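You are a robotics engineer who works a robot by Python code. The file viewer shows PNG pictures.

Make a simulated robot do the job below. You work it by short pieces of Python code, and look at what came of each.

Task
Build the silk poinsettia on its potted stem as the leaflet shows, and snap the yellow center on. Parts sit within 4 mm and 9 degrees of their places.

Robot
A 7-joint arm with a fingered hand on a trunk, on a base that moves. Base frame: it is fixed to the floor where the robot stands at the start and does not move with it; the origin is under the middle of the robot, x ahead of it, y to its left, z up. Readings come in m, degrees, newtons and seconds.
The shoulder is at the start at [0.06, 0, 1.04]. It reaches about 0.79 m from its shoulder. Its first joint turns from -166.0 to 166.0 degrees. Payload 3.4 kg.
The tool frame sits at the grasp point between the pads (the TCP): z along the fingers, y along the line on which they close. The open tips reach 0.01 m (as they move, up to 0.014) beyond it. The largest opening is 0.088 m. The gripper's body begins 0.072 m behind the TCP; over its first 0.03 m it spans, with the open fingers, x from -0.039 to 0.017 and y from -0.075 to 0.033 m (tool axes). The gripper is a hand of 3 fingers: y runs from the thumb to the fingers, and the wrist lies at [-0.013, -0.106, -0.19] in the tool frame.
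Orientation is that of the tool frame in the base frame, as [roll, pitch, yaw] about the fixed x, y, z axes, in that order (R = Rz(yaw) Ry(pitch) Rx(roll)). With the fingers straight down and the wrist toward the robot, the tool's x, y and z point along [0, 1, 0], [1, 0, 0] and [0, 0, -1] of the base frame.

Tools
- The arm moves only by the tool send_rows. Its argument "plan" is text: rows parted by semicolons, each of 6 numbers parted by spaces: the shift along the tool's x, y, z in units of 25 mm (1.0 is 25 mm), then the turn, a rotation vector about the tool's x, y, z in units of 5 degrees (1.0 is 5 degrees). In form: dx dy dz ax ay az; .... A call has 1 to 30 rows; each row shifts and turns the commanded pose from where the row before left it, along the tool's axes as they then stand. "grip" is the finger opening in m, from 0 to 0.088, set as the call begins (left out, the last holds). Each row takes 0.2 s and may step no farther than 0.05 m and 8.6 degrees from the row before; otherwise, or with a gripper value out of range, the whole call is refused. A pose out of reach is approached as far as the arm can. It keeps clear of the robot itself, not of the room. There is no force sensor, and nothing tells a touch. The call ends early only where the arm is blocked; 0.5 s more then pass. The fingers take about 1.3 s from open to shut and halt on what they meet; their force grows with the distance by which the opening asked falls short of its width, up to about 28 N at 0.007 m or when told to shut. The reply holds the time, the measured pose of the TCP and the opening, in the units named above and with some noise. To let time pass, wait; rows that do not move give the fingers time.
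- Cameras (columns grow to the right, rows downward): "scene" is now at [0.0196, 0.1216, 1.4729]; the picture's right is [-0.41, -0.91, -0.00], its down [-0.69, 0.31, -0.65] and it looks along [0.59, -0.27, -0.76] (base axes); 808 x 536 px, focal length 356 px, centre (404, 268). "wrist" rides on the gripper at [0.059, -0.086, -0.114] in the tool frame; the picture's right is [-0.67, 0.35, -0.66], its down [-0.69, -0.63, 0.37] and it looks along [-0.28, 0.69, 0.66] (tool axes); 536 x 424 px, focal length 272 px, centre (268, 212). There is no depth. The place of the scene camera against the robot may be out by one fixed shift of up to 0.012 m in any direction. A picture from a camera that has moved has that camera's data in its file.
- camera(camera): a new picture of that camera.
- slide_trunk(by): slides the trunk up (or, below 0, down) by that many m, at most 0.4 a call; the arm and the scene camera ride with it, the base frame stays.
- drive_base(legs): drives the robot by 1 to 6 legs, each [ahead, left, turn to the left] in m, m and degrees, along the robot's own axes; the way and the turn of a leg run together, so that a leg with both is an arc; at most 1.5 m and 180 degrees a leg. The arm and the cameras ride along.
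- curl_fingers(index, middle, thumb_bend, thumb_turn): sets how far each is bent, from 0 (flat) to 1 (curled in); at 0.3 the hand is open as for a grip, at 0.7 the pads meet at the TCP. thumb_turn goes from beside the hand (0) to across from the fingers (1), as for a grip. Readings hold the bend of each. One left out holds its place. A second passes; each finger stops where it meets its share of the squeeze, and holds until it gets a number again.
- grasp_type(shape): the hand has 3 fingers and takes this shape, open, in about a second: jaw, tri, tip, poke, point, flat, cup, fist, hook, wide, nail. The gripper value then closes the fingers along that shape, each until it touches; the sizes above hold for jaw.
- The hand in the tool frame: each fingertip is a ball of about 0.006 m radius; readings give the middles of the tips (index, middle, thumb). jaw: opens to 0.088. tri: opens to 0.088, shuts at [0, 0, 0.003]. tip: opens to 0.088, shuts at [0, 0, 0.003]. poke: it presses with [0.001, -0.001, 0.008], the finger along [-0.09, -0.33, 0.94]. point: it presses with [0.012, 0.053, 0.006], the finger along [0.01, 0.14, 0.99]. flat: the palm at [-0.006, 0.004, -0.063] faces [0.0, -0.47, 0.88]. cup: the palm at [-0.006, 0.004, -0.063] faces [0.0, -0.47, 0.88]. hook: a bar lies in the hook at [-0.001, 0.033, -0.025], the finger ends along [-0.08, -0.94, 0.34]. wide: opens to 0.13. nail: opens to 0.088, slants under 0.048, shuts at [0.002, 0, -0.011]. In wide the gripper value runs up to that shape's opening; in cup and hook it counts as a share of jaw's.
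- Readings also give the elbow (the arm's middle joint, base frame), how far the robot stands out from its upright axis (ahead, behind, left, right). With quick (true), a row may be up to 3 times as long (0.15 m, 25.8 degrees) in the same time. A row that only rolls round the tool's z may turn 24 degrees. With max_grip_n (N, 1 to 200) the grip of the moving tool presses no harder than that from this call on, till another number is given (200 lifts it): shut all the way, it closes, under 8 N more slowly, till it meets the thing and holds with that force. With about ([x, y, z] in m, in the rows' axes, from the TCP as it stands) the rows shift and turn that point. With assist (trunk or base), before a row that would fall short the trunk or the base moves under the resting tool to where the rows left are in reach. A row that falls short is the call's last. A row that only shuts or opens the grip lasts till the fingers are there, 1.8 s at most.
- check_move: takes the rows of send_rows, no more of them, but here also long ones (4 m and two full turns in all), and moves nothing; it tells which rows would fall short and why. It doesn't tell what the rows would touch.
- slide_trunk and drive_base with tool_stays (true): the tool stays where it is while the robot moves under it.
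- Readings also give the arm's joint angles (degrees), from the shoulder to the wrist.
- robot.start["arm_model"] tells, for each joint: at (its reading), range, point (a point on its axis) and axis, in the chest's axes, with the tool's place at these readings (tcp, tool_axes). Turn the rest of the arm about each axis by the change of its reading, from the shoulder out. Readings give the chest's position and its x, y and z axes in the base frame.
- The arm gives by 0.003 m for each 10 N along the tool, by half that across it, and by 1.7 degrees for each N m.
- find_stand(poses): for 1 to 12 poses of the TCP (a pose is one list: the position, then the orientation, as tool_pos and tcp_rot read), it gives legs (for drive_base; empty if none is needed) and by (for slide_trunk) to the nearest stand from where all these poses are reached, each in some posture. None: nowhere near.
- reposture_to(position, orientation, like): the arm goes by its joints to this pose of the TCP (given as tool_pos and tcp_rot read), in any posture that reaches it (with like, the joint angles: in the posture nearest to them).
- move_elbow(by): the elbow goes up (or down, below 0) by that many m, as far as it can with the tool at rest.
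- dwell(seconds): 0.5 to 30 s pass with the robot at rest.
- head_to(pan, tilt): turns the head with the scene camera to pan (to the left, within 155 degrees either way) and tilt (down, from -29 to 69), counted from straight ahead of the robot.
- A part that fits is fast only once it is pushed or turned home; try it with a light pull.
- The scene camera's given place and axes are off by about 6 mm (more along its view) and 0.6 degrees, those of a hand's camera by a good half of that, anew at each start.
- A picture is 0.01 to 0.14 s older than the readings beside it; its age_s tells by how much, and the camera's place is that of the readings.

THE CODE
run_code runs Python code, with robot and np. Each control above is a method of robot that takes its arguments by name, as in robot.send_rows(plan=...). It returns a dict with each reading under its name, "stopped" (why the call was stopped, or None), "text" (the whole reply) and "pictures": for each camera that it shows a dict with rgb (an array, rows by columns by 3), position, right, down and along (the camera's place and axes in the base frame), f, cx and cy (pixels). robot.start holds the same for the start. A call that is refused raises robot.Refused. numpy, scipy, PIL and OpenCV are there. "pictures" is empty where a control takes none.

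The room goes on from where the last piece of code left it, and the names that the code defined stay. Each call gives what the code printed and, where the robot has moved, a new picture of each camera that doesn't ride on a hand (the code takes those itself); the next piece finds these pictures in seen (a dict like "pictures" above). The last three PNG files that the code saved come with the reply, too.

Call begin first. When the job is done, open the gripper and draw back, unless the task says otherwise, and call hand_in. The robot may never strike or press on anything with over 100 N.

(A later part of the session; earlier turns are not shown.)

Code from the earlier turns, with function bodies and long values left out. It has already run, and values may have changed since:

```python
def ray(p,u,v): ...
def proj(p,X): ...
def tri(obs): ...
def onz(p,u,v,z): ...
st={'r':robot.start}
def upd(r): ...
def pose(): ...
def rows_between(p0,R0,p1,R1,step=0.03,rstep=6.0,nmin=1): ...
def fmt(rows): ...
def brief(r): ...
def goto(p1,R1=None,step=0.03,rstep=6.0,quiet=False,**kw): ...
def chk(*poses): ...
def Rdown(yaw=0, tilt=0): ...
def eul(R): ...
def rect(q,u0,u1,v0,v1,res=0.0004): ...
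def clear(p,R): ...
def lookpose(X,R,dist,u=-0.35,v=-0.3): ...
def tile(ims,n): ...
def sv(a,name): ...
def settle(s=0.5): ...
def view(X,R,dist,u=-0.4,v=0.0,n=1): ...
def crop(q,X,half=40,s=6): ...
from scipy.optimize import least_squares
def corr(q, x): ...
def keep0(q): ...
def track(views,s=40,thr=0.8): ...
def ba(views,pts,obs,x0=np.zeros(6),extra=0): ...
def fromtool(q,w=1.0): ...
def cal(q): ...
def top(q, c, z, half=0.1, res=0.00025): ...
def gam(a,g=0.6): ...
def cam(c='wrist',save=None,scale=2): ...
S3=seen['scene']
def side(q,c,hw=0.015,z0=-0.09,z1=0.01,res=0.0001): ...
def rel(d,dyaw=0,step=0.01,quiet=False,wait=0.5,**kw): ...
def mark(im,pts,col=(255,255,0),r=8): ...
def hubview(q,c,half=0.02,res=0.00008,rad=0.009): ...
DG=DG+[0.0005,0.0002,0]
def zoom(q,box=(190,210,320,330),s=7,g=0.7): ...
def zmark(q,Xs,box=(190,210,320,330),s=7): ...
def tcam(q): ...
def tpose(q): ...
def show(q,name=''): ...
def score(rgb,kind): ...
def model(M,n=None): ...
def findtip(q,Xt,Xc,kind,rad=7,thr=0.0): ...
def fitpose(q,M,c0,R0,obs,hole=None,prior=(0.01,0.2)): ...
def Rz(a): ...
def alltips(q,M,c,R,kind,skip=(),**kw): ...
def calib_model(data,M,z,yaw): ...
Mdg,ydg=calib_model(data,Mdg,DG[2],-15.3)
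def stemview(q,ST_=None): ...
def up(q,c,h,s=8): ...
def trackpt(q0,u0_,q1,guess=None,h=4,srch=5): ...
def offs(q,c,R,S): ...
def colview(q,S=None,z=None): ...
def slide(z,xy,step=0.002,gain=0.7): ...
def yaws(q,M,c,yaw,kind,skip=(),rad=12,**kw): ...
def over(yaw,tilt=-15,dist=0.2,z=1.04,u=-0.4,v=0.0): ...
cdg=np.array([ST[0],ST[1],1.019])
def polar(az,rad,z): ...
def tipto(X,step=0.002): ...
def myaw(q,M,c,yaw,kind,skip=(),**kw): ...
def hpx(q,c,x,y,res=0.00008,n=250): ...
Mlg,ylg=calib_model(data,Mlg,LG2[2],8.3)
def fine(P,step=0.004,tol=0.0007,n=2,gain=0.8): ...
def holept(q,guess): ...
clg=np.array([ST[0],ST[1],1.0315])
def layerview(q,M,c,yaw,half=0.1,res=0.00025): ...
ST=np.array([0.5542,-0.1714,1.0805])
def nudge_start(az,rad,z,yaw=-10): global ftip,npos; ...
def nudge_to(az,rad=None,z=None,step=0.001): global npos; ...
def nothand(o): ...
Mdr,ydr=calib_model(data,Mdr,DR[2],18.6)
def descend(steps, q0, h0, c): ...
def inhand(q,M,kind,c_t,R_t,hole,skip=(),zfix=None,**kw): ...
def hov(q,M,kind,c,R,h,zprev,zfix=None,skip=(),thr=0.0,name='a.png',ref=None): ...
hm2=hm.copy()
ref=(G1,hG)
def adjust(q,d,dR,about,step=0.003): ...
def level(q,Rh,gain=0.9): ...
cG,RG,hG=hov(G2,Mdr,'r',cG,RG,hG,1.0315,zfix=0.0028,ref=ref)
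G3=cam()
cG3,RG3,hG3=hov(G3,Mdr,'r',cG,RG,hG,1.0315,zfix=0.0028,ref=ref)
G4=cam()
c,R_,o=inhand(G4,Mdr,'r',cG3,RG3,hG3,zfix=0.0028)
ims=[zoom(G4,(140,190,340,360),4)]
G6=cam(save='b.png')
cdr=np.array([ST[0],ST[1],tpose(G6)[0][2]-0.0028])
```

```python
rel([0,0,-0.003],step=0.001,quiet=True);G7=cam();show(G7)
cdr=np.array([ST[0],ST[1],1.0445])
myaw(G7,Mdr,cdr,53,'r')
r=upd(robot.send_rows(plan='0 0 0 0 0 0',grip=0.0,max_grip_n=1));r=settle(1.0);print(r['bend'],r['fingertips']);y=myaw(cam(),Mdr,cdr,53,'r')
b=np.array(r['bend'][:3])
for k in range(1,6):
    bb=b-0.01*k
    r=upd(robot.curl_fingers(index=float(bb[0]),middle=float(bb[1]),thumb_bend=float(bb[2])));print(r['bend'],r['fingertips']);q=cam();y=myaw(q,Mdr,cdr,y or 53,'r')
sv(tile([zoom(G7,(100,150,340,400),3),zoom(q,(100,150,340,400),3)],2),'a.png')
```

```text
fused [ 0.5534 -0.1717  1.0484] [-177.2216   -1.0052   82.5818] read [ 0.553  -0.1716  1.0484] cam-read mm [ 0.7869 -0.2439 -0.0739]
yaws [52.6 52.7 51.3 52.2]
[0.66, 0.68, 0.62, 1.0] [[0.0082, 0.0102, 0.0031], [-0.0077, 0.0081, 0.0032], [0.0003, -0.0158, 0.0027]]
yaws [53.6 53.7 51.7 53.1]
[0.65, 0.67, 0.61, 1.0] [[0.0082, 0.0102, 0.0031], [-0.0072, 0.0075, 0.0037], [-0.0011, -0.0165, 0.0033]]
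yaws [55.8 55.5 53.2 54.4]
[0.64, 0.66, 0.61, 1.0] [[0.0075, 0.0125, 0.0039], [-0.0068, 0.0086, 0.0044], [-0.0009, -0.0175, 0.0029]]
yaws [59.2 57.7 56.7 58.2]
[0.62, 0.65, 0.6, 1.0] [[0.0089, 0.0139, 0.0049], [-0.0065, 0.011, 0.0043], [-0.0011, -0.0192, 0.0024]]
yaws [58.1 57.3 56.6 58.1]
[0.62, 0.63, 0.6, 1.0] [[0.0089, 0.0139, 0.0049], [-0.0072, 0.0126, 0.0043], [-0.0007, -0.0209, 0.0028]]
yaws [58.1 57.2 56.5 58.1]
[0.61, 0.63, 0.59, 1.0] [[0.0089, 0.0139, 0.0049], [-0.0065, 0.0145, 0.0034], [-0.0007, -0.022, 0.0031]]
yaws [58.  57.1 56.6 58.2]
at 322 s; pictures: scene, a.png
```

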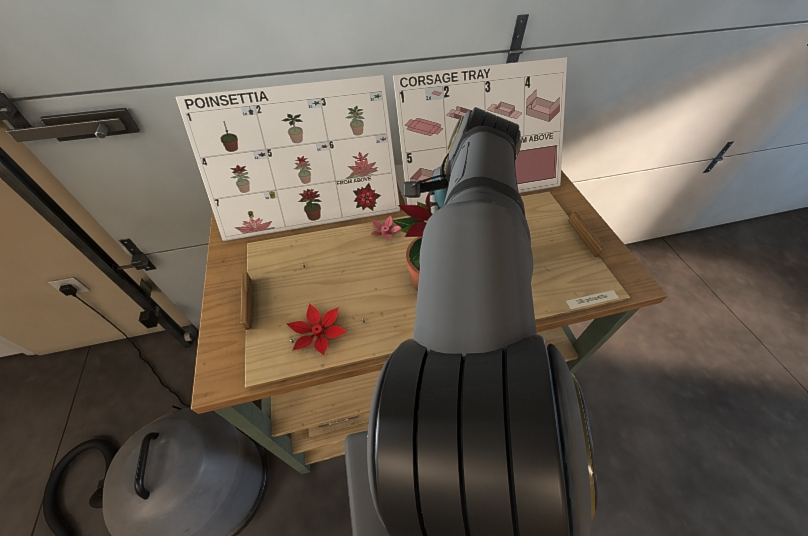

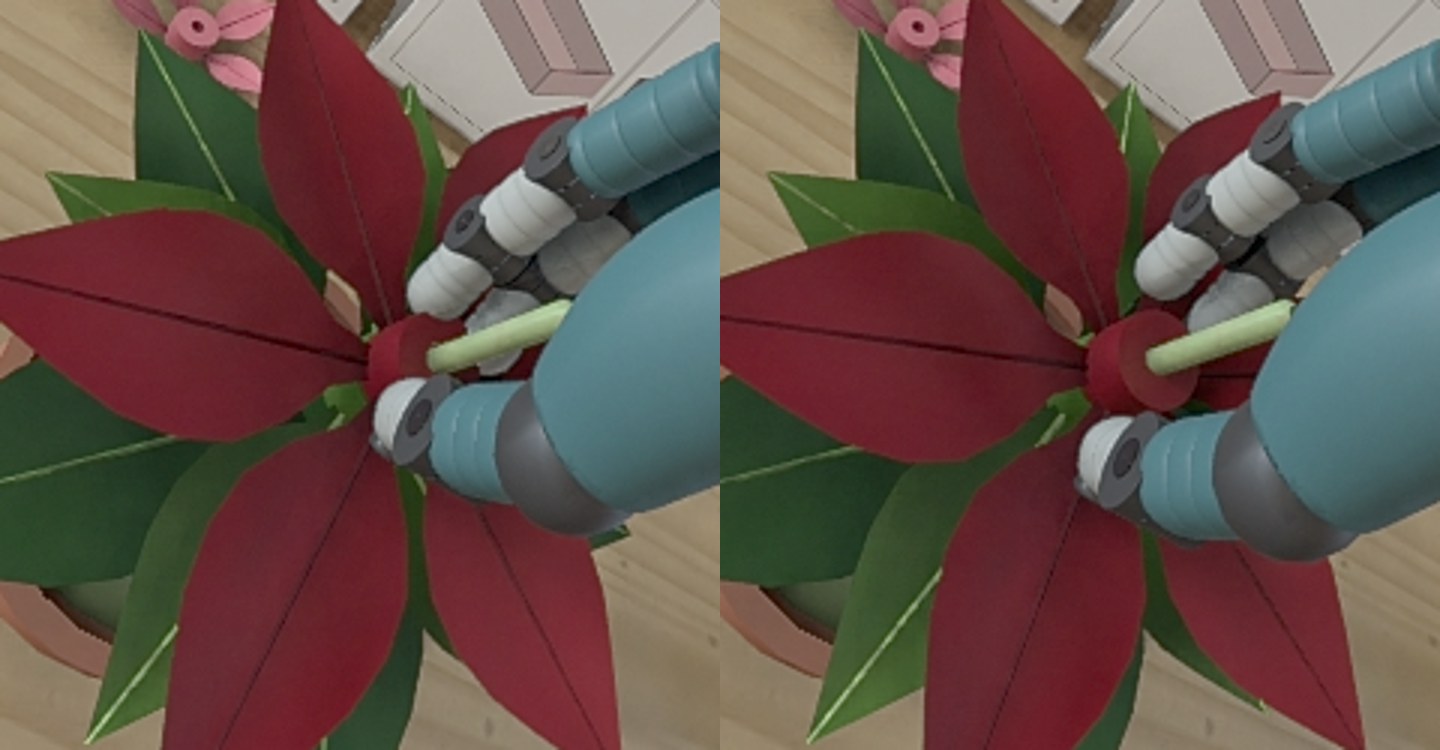

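```python
upd(robot.send_rows(plan='0 0 0 0 0 0',grip=0.030,max_grip_n=5))
rel([0,0,0.015],step=0.004,quiet=True,wait=0)
rel([0,0,0.055],step=0.01,quiet=True)
def fityaw(q,M,c,yaw,kind,**kw):
    # fits centre (x,y) and turn from the tips
    o=alltips(q,M,c,Rz(yaw),kind,rad=10,**kw);o={k:u for k,u in o.items() if hm2[int(u[1]),int(u[0])]>0 or u[0]<222}
    if len(o)<2: print('few');return None,c
    X={k:onz(q,*u,c[2]+M['dz'])[:2] for k,u in o.items()};Pm=model(M)
    f=lambda x:np.r_[np.ravel([(c[:2]+x[:2]/1000+(Rz(x[2])@Pm[k])[:2]-X[k])*1000 for k in X]),x[:2]*0.3]
    s=least_squares(f,[0,0,yaw],loss='cauchy');print('yaw %.1f centre off'%s.x[2],s.x[:2].round(1),'tips',list(o),'res',s.fun[:-2].round(1))
    return s.x[2],c+np.r_[s.x[:2]/1000,0]
C4=over(5,-20,0.21,z=1.045)
y0,_=fityaw(C4,Mdg,cdg,-11,'g',thr=0.01);y1,_=fityaw(C4,Mlg,clg,21,'g',thr=0.02);y2,cc=fityaw(C4,Mdr,cdr,57,'r')
sv(tile([layerview(C4,Mdg,cdg,y0 or -11),layerview(C4,Mlg,clg,y1 or 21)],2),'a.png');sv(tile([layerview(C4,Mdr,cdr,y2),hubview(C4,cdr)],2),'b.png')
```

```text
yaw -12.0 centre off [-2.   1.3] tips [0, 1, 3] res [ 0.7 -0.3  0.2  0.7 -1.3 -0.3]
yaw 19.5 centre off [-1.7  1.3] tips [0, 1, 2] res [ 0.3 -0.1  0.1  0.3 -0.3 -0.2]
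yaw 56.2 centre off [-1.4  1.4] tips [0, 1, 2, 3, 5] res [ 0.1 -0.   0.1 -0.  -0.5 -0.   0.1 -0.1  0.2  0. ]
at 328 s; pictures: scene, a.png, b.png
```

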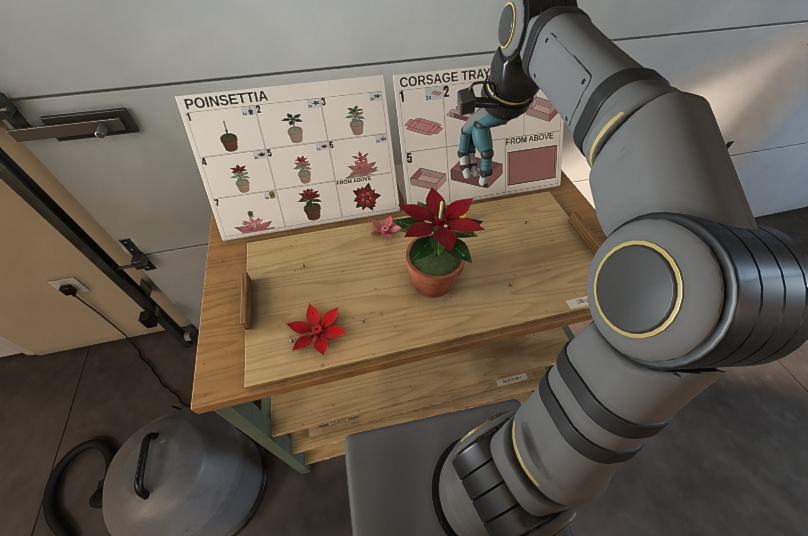

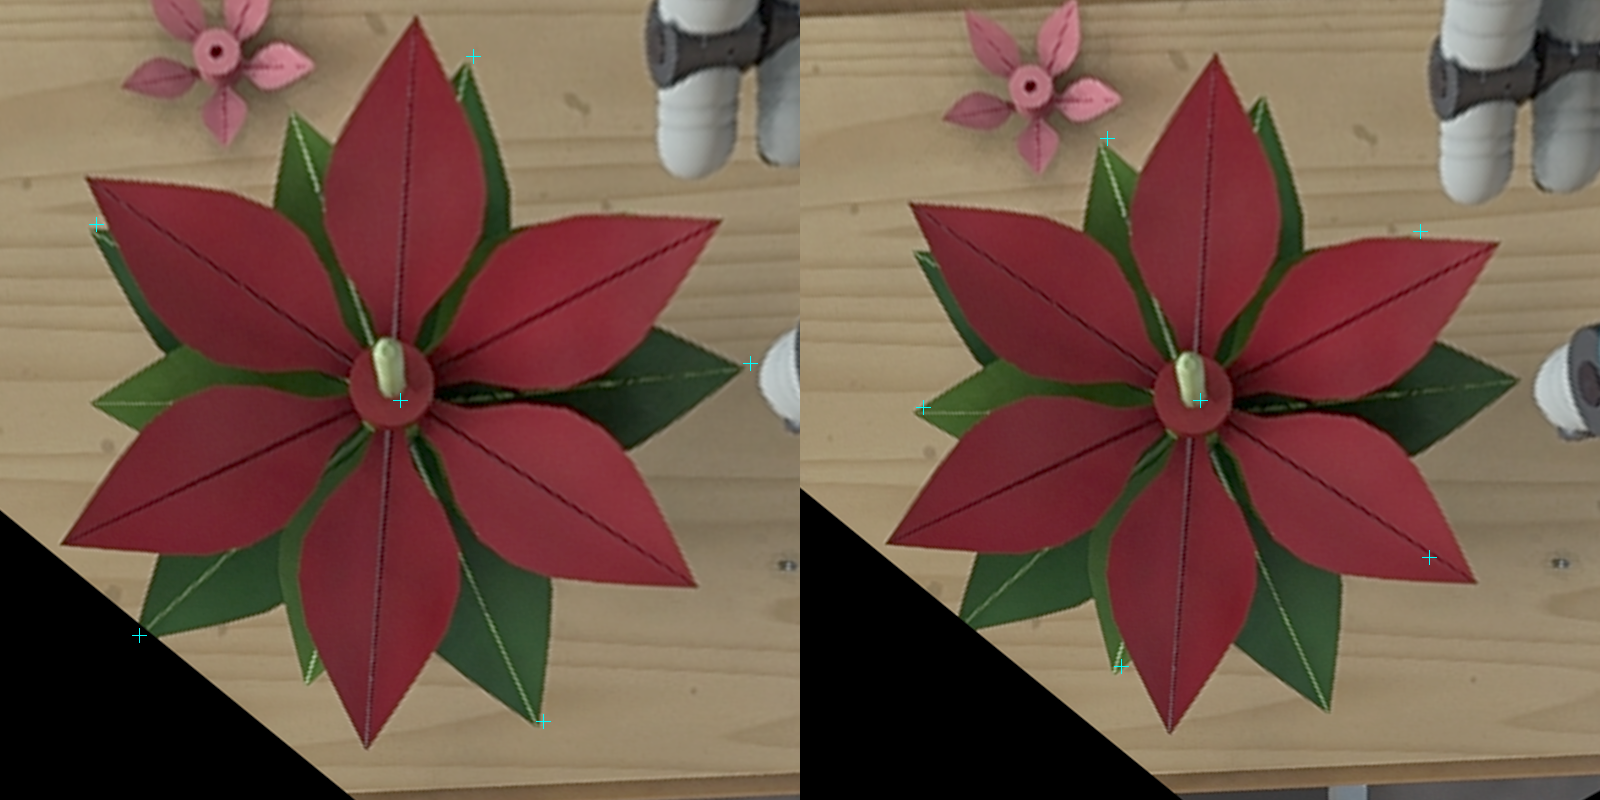

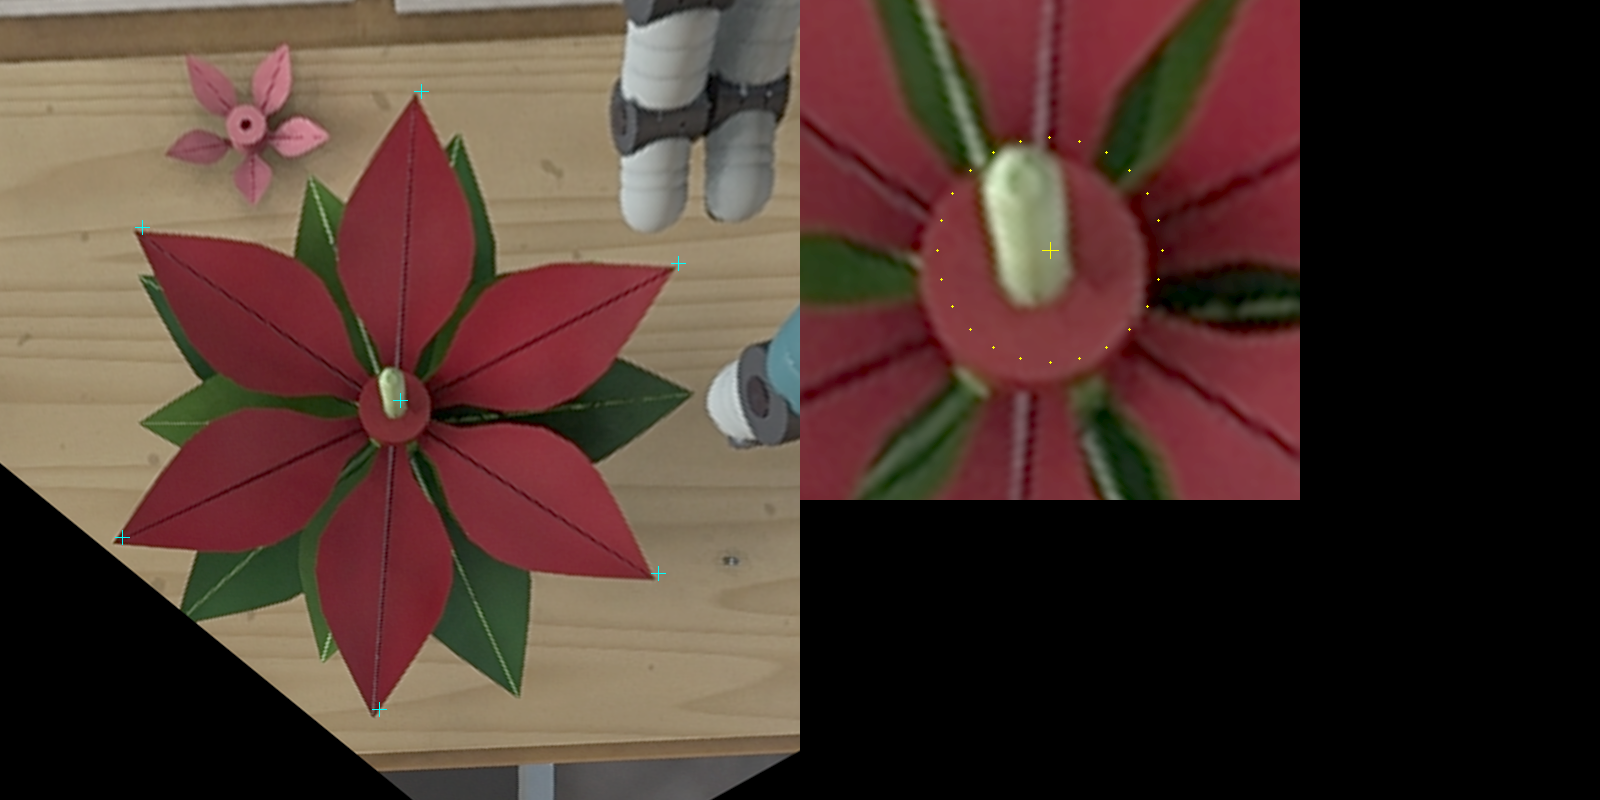

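```python
ST=np.array([0.5529,-0.1703,1.0805])
for c_ in (cdg,clg,cdr): c_[:2]=ST[:2]
q=nudge_start(-94,0.063,1.0415);y,_=fityaw(q,Mdr,cdr,56,'r')
az=-107;q=nudge_to(az,step=0.002);y,_=fityaw(q,Mdr,cdr,y,'r')
for i in range(7):
    e=y-40.7
    if e<1.0:break
    s=min(5,e*0.85);az-=s
    q=nudge_to(az);y2,_=fityaw(q,Mdr,cdr,y-s*0.6,'r');print(az)
    if y2 is None:break
    y=y2
sv(layerview(q,Mdr,cdr,y),'a.png')
```

```text
yaw 56.4 centre off [-1.   0.7] tips [0, 3, 5] res [ 0.4  0.1  0.1 -0.2 -0.4  0. ]
yaw 56.2 centre off [-1.3  0. ] tips [0, 2, 3, 5] res [ 0.7  0.3  0.1 -0.3 -0.  -0.  -1.4 -0. ]
yaw 50.5 centre off [-1.2  1.1] tips [0, 2, 3, 5] res [ 0.2 -0.9 -1.2  2.9 -0.  -0.4  0.5  0.7]
-112
yaw 46.1 centre off [-0.6 -0.7] tips [2, 3, 5] res [ 0.2  0.5  0.3 -2.1 -0.4  0.1]
-117
yaw 39.8 centre off [-0.8  0.4] tips [1, 3, 5] res [-0.   0.2 -0.5 -0.2  1.  -0.1]
-121.60016050264686
at 345 s; pictures: scene, a.png
```

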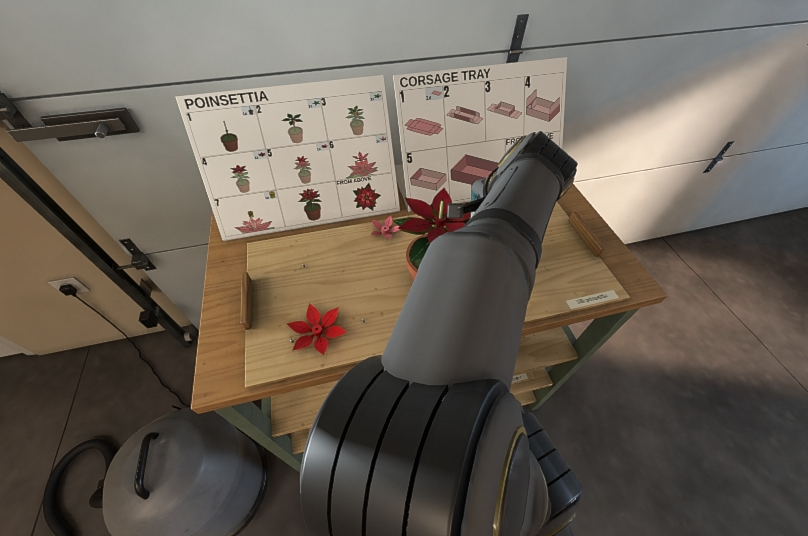

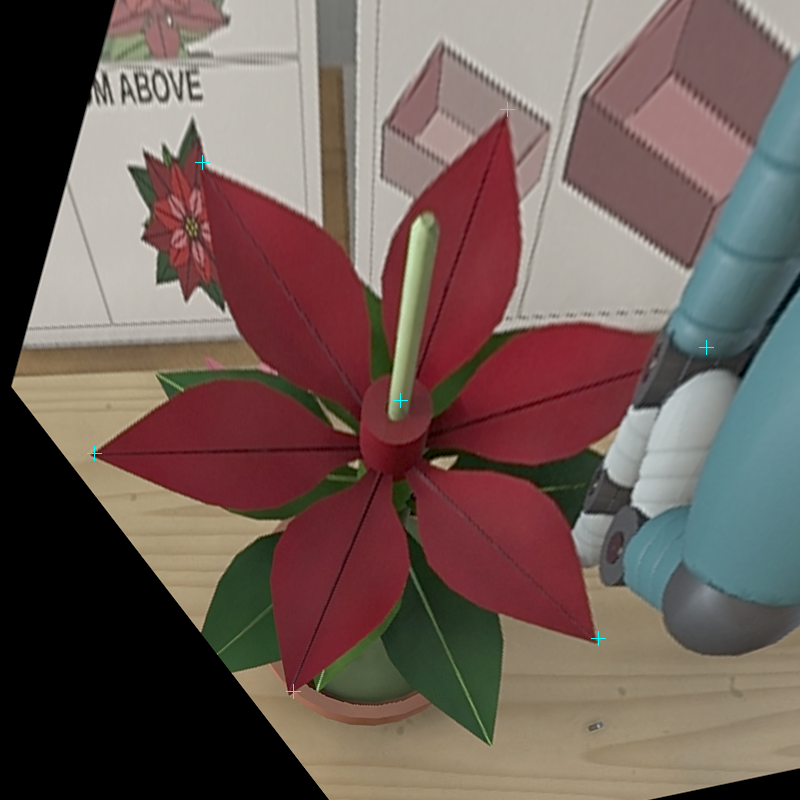

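```python
q=nudge_to(az+6,step=0.003);rel([0,-0.005,0.07],step=0.008,quiet=True)
upd(robot.grasp_type(shape='tri'));upd(robot.send_rows(plan='0 0 0 0 0 0',grip=0.026,max_grip_n=5))
C5=over(0,-20,0.21,z=1.05)
y0,_=fityaw(C5,Mdg,cdg,-12,'g',thr=0.01);y1,_=fityaw(C5,Mlg,clg,19.5,'g',thr=0.02);y2,cc=fityaw(C5,Mdr,cdr,40,'r')
sv(layerview(C5,Mdr,cdr,y2),'c.png')
RD=onz(S3,317,328.5,0.873)+(DG-onz(S3,305,264,0.873));print(RD)
goto([0.52,-0.1,1.15],Rdown(-10,-5),quiet=True)
goto([0.48,0.05,1.10],Rdown(-20,0),quiet=True)
E=[]
for R,d in [(Rdown(-45,0),0.21),(Rdown(-10,-20),0.21),(Rdown(25,0),0.2)]:
    P=lookpose(RD,R,d,-0.35,0.05);print(P,'wrist',P+R@np.array([-0.013,-0.106,-0.19]))
    r=goto(P,R);settle();E.append(cam());print(r['elbow'])
sv(tile([q['rgb'] for q in E],3),'a.png');sv(tile([hubview(q,RD) for q in E],3),'b.png')
```

```text
yaw -11.8 centre off [-1.   1.6] tips [0, 1, 3] res [ 1.3 -0.4  0.1  1.2 -0.8 -0.3]
yaw 18.6 centre off [-1.   1.8] tips [0, 3, 4] res [ 0.1  0.4 -0.4  0.   0.4 -0.8]
yaw 39.5 centre off [-0.6  1.6] tips [1, 2, 3, 5] res [ 0.2 -0.1 -0.1  0.   0.2 -0.  -0.2  0. ]
[0.4801 0.0758 0.8732]
[0.4352 0.0597 0.9396] wrist [0.3511 0.1255 1.1296]
t 360.3 pos [0.4353, 0.0593, 0.9401] rot [179.9, 0.2, 45.1] grip 0.0279 J [52.6, -24.9, 100.5, 121.7, -15.0, 56.9, 101.8] stopped None
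[0.1252, -0.0337, 1.2709]
[0.4761 0.0327 0.9425] wrist [0.4398 0.0259 1.1573]
t 362.7 pos [0.4767, 0.032, 0.9431] rot [-160.1, -0.1, 80.0] grip 0.0279 J [73.8, -6.6, 103.7, 121.5, -6.3, 44.1, 44.7] stopped None
[0.1907, -0.0994, 1.3001]
[0.4848 0.0296 0.931 ] wrist [ 0.3942 -0.027   1.121 ]
t 365.2 pos [0.4829, 0.0311, 0.9307] rot [-180.0, 0.0, 115.1] grip 0.0279 J [85.2, 17.4, 117.2, 139.4, -59.6, 19.7, 54.9] stopped None
[0.2049, -0.2054, 1.2936]
at 366 s; pictures: scene, c.png, a.png, b.png
```

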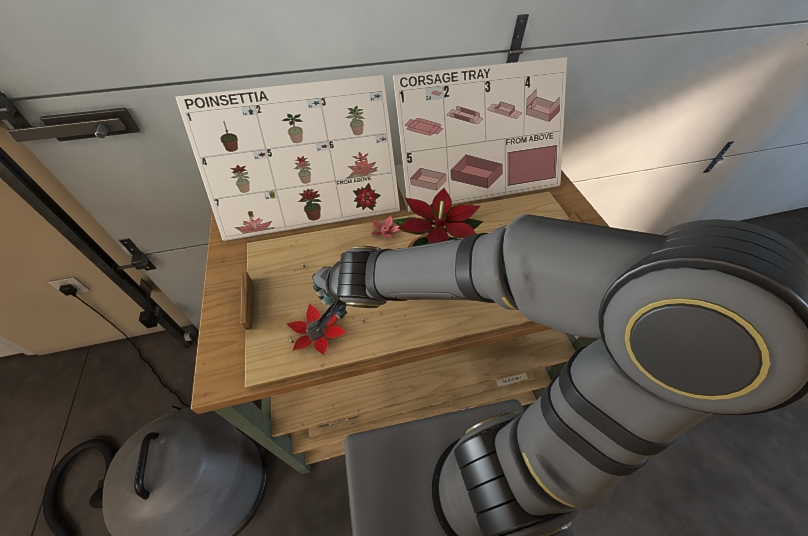

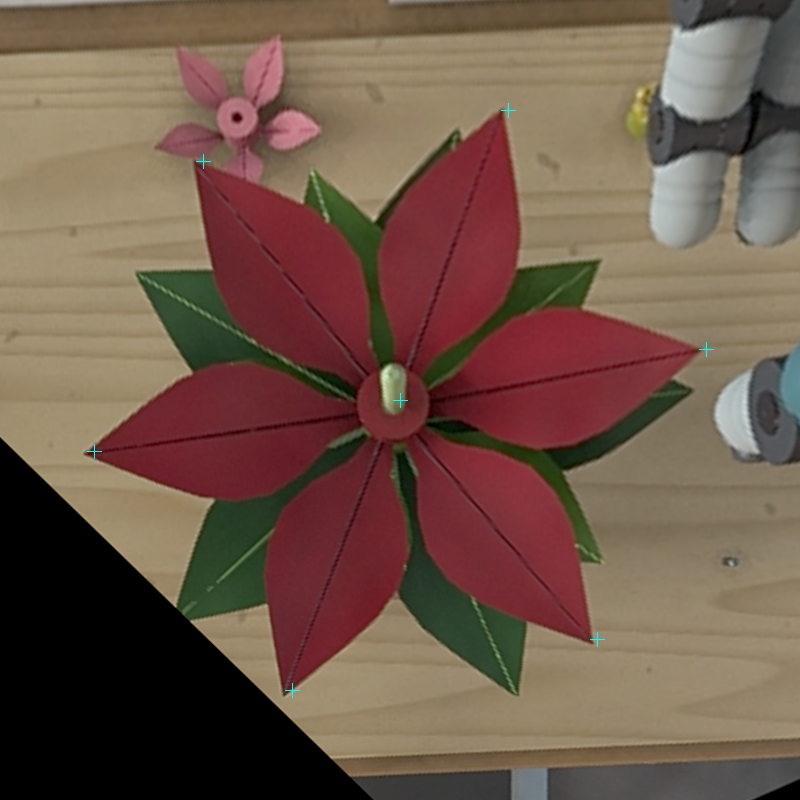

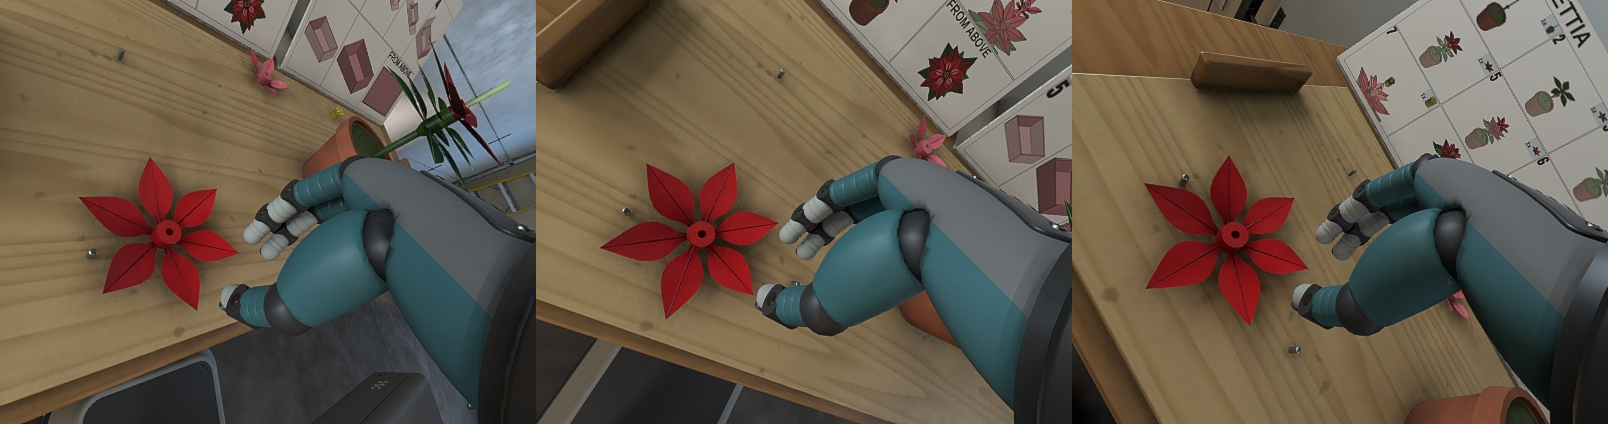

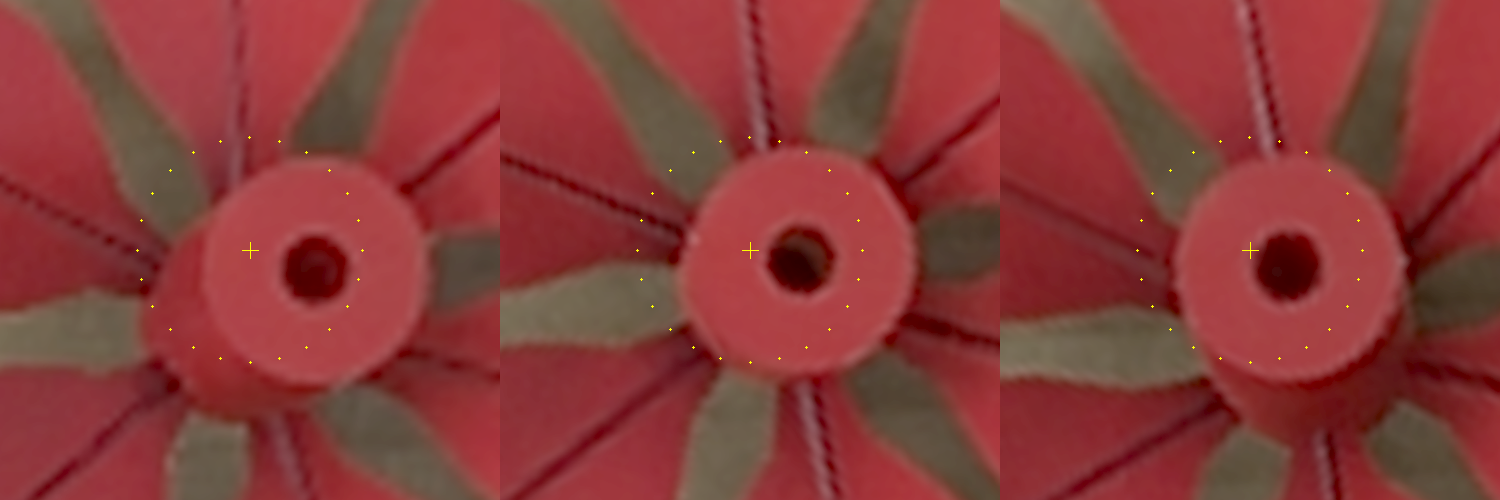

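```python
hs=[hpx(E[0],RD,315,268),hpx(E[1],RD,300,260),hpx(E[2],RD,288,265)]
X,e=tri([(q,*h) for q,h in zip(E,hs)]);print(X,e)
RD=np.mean([onz(q,*h,0.8735) for q,h in zip(E,hs)],0);print(RD)
for u in [(150,157),(79,197),(103,294),(198,310)]:
    X=onz(E[0],*u,0.882)-RD;print(np.hypot(*X[:2]),np.degrees(np.arctan2(X[1],X[0])))
Mrd=dict(n=6,r=0.056,dz=0.008)
data=[(q,h,nothand(alltips(q,Mrd,RD,Rz(7),'r',rad=12))) for q,h in zip(E,hs)]
Mrd,yrd=calib_model(data,Mrd,RD[2],7)
data=[(q,h,nothand(alltips(q,Mrd,RD,Rz(yrd),'r',rad=8))) for q,h in zip(E,hs)]
Mrd,yrd=calib_model(data,Mrd,RD[2],yrd)
sv(tile([mark(q['rgb'],list(o.values()),r=4) for q,h,o in data[:3]],3),'a.png')
sv(zoom(E[0],(380,40,520,180),6),'b.png')
```

```text
[0.4782 0.0721 0.8754] [array([-0.6, -0.4]), array([-0.7,  0.9]), array([0.9, 0.2])]
[0.4788 0.0718 0.8735]
0.054508368822767904 11.176290876558879
0.056831897795318886 71.71323847826112
0.05852181538667753 130.7780094787209
0.05793427542189407 -170.6254116049031
model [0.0575 0.004  9.7506] rms 0.20890785314236104
model [0.0575 0.0039 9.8097] rms 0.23103687484374413
at 366 s; pictures: a.png, b.png
```

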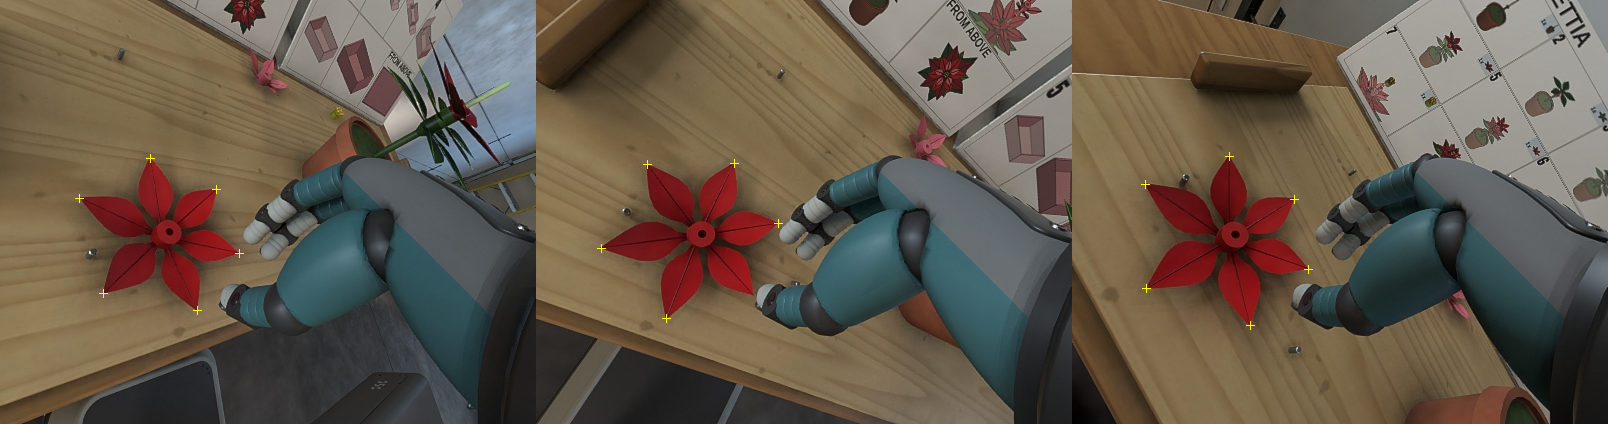

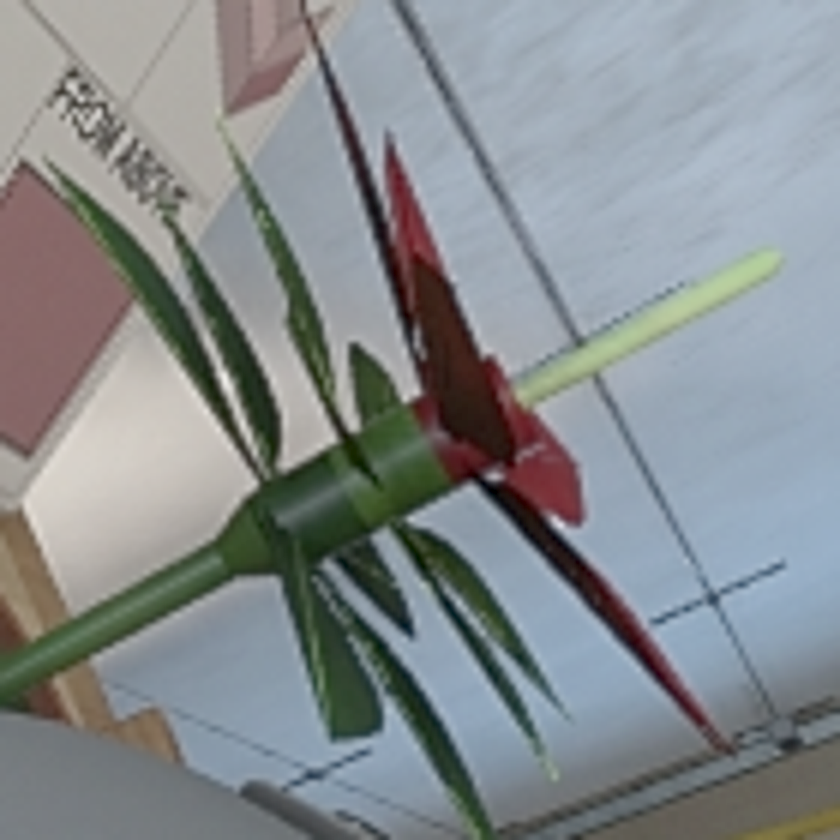

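```python
R=Rdown(yrd,0)
goto([RD[0],RD[1],0.90],R,grip=0.022);settle()
F2=fine(RD+[0,0,0.014],n=1);print(st['r']['fingertips'],st['r']['elbow'])
sv(tile([hubview(F2,RD),zmark(F2,[RD],s=5)],2),'a.png')
```

```text
t 366.8 pos [0.4795, 0.0697, 0.9011] rot [-179.8, 0.2, 99.8] grip 0.0232 J [83.3, -4.6, 124.3, 135.4, -56.7, 17.8, 83.3] stopped None
 fused [0.4781 0.0729 0.8879] [-179.914     0.0489   99.9858] read [0.4775 0.0731 0.8876] cam-read mm [ 1.1037 -0.4095  0.6826]
[[0.0071, 0.0173, 0.0031], [-0.0072, 0.0169, 0.0033], [-0.0007, -0.0169, 0.0017]] [0.1893, -0.0835, 1.2932]
at 369 s; pictures: scene, a.png
```

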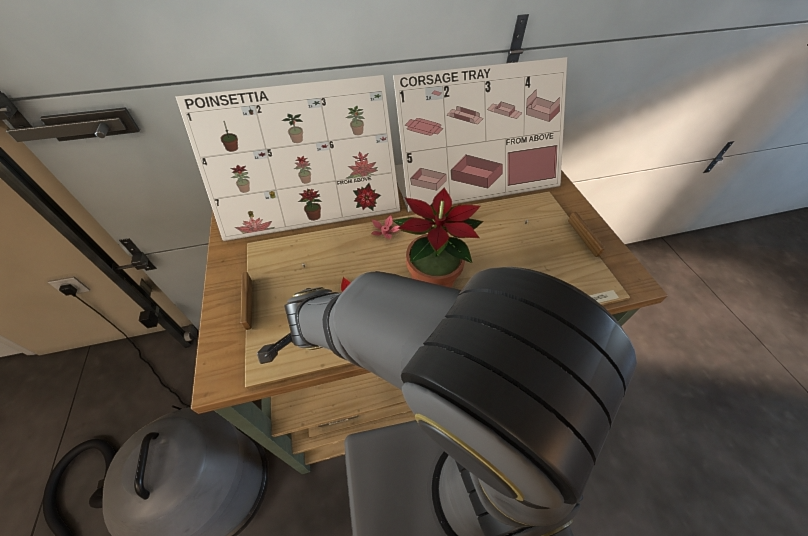

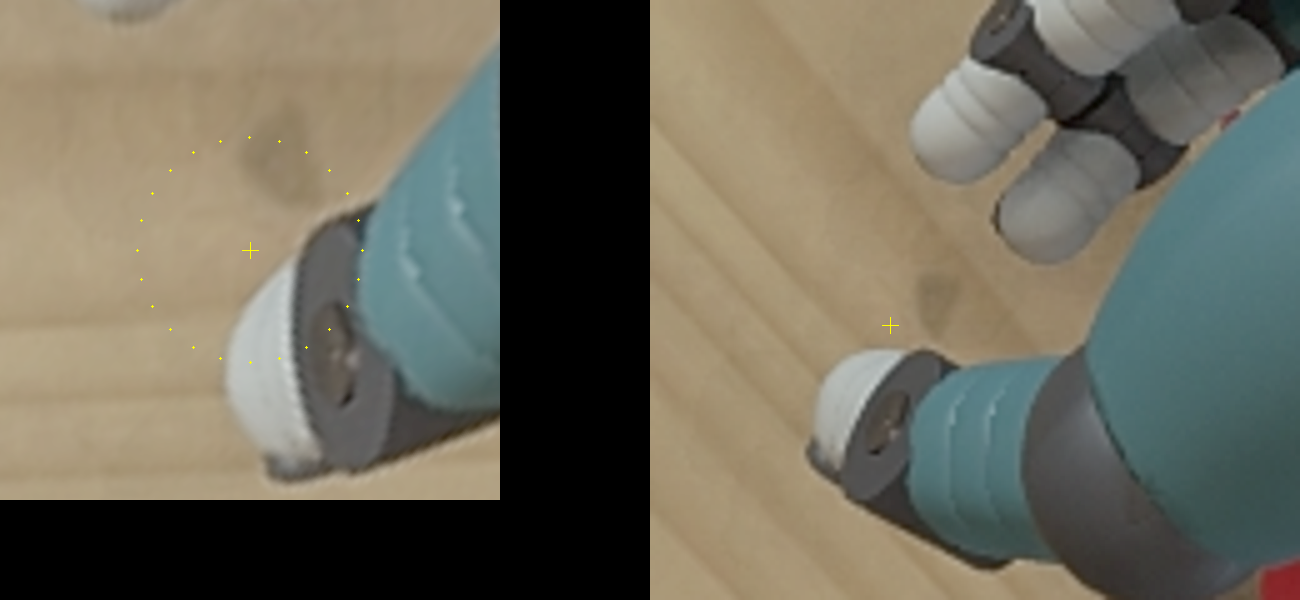

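```python
sv(zoom(F2,(0,0,536,424),2),'a.png')
rel([0,0,0.03],step=0.005,quiet=True,wait=0)
rel([0,0,0.07],step=0.01)
H1=cam(save='b.png')
```

```text
t 373.2 pos [0.4793, 0.0708, 0.9877] rot [-179.9, 0.0, 100.0] grip 0.0231 J [81.0, 15.2, 127.9, 128.8, -53.8, 40.6, 70.8] stopped None
at 373 s; pictures: scene, a.png, b.png
```

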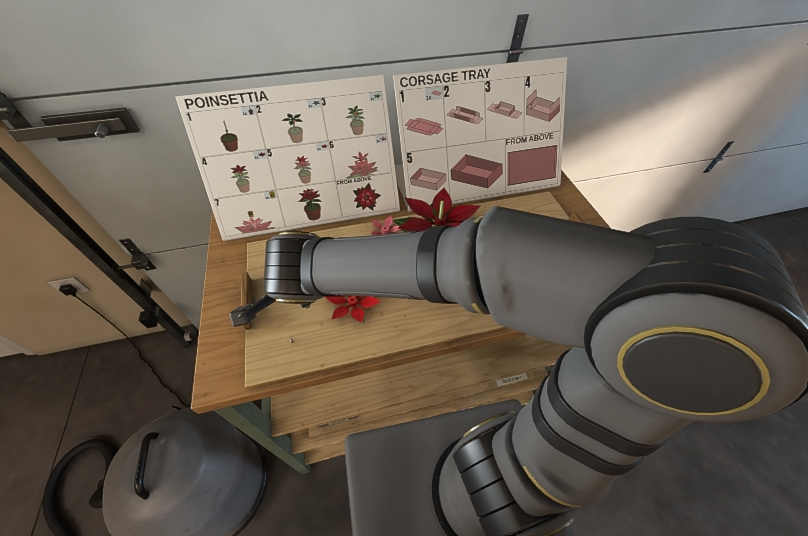

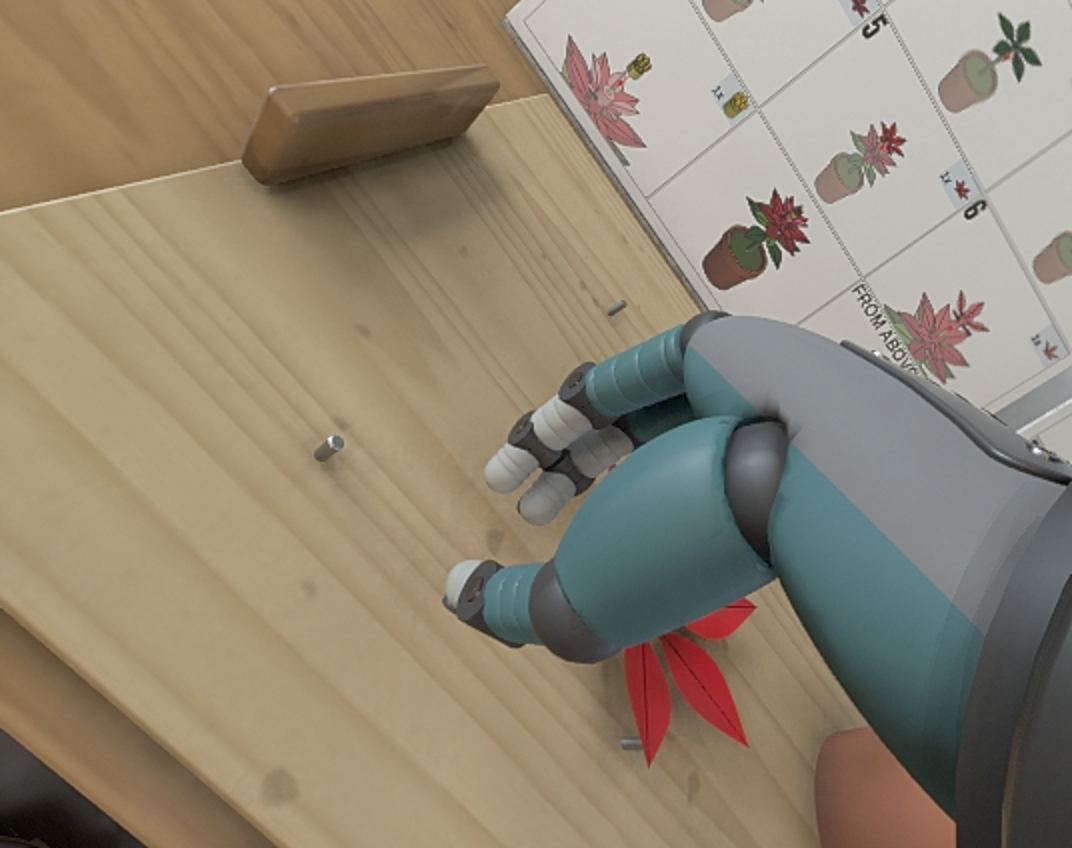

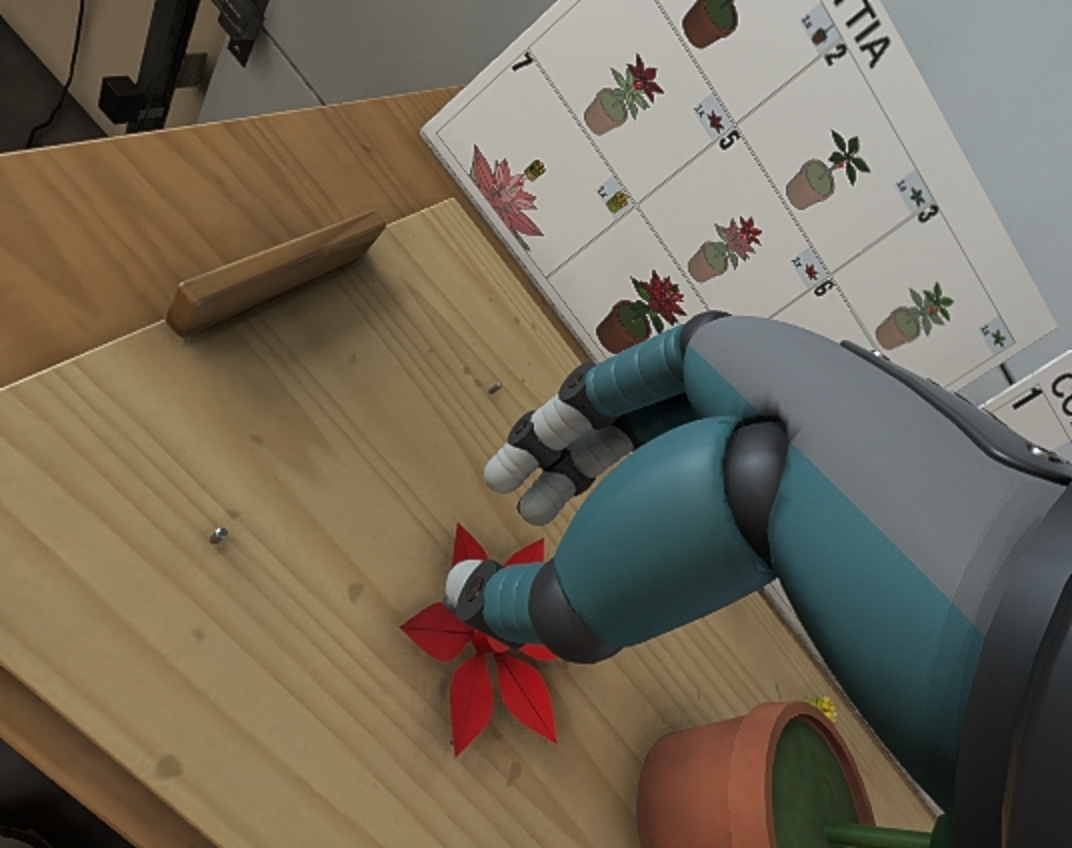

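```python
Xs=np.array([onz(H1,u/2,v/2,0.8774) for u,v in [(400,628),(455,757),(557,743),(458,522)]]);print(Xs)
A=np.c_[2*Xs[:,:2],np.ones(4)];s=np.linalg.lstsq(A,(Xs[:,:2]**2).sum(1),rcond=None)[0];RD=np.array([s[0],s[1],0.8735]);print(RD,np.sqrt(s[2]+s[0]**2+s[1]**2))
print(np.degrees(np.arctan2(*(Xs-RD)[:,[1,0]].T))%60)
E=[]
for R,d in [(Rdown(-15,-10),0.24),(Rdown(-50,0),0.235)]:
    P=lookpose(RD,R,d,-0.25,0.05);print(P,'wrist',P+R@np.array([-0.013,-0.106,-0.19]))
    r=goto(P,R,step=0.008,rstep=2);settle();E.append(cam());print(r['elbow'])
sv(tile([q['rgb'] for q in E],3),'a.png');sv(tile([hubview(q,RD) for q in E],3),'b.png')
```

```text
[[ 0.4932  0.0419  0.8774]
 [ 0.4748 -0.0126  0.8774]
 [ 0.5136 -0.0564  0.8774]
 [ 0.5504  0.0539  0.8774]]
[ 0.5319 -0.0013  0.8735] 0.058125942283316114
[11.8968 11.2228 11.6075 11.4593]
[ 0.4945 -0.0169  0.9631] wrist [ 0.4222 -0.0109  1.1687]
t 376.7 pos [0.4937, -0.0151, 0.9637] rot [-170.1, -0.4, 74.9] grip 0.0231 J [84.8, 15.0, 118.3, 128.3, -45.7, 48.3, 75.4] stopped None
[0.2023, -0.1938, 1.2954]
[0.4839 0.0164 0.9521] wrist [0.4058 0.0892 1.1421]
t 381.3 pos [0.4827, 0.0168, 0.9508] rot [-179.8, 0.5, 40.1] grip 0.0231 J [80.6, -11.8, 121.7, 119.3, -31.3, 60.0, 108.5] stopped None
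[0.1872, -0.0702, 1.2929]
at 382 s; pictures: scene, a.png, b.png
```

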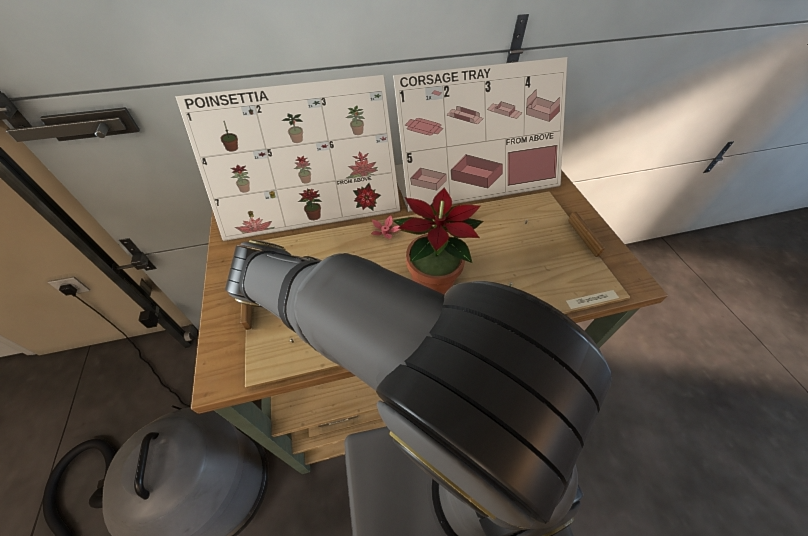

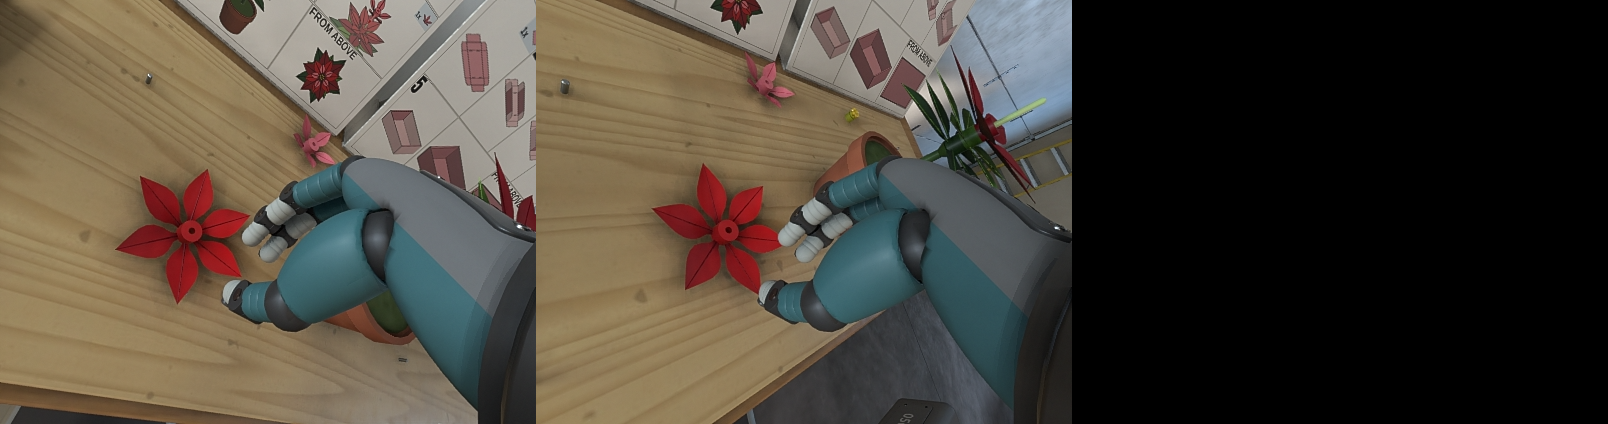

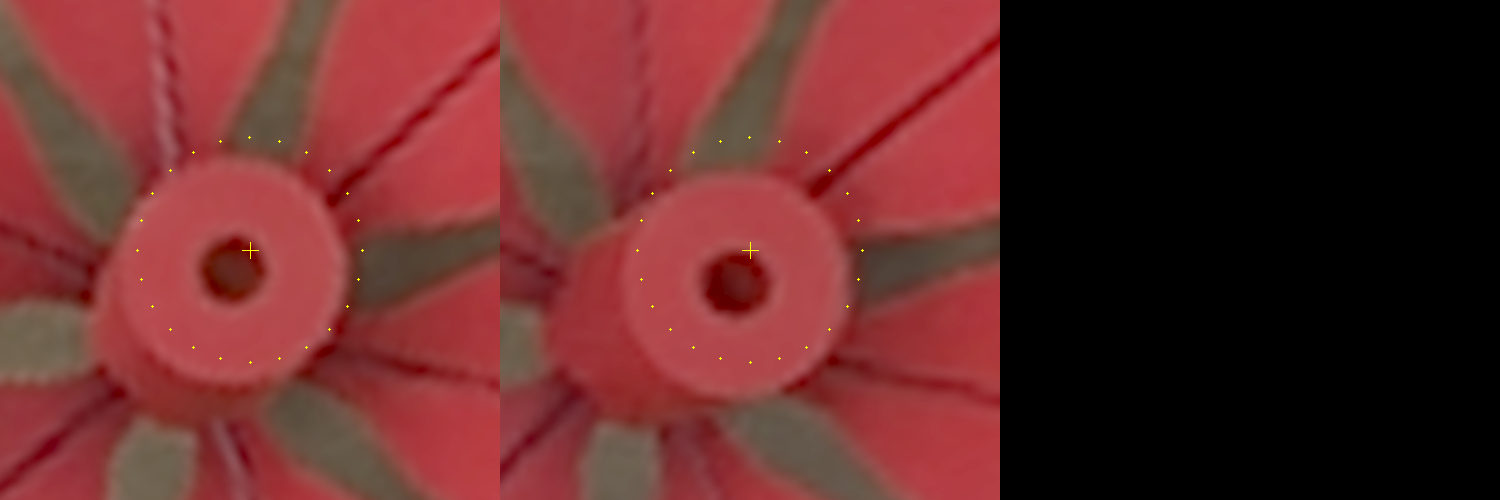

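```python
RD=RD+[-0.0021,0.0013,0]
yrd,_=fityaw(E[0],Mrd,RD,11.5,'r')
R=Rdown(yrd-60,0)
goto([RD[0],RD[1],0.945],R,step=0.006,rstep=1.5,quiet=True);settle()
goto([RD[0],RD[1],0.905],R,step=0.004,quiet=True);settle()
F2=fine(RD+[0,0,0.015],step=0.002,n=1);print(st['r']['fingertips'],st['r']['elbow'],st['r']['joint angles'])
sv(tile([hubview(F2,RD),zmark(F2,[RD],s=5)],2),'a.png')
```

```text
yaw 11.6 centre off [0.5 0.1] tips [0, 1, 2, 3, 5] res [ 0.  -0.1  0.1 -0.   0.  -0.1 -0.  -0.  -0.2  0.3]
 fused [ 0.529  -0.0007  0.8897] [179.8329  -0.3671  41.8238] read [ 0.5288 -0.0005  0.8894] cam-read mm [ 0.397  -0.3663  0.6857]
[[0.0071, 0.0173, 0.0031], [-0.0072, 0.0169, 0.0033], [-0.0007, -0.0169, 0.0017]] [0.2063, -0.0111, 1.262] [94.2, -27.7, 126.0, 118.3, -22.4, 42.3, 100.6]
at 390 s; pictures: scene, a.png
```

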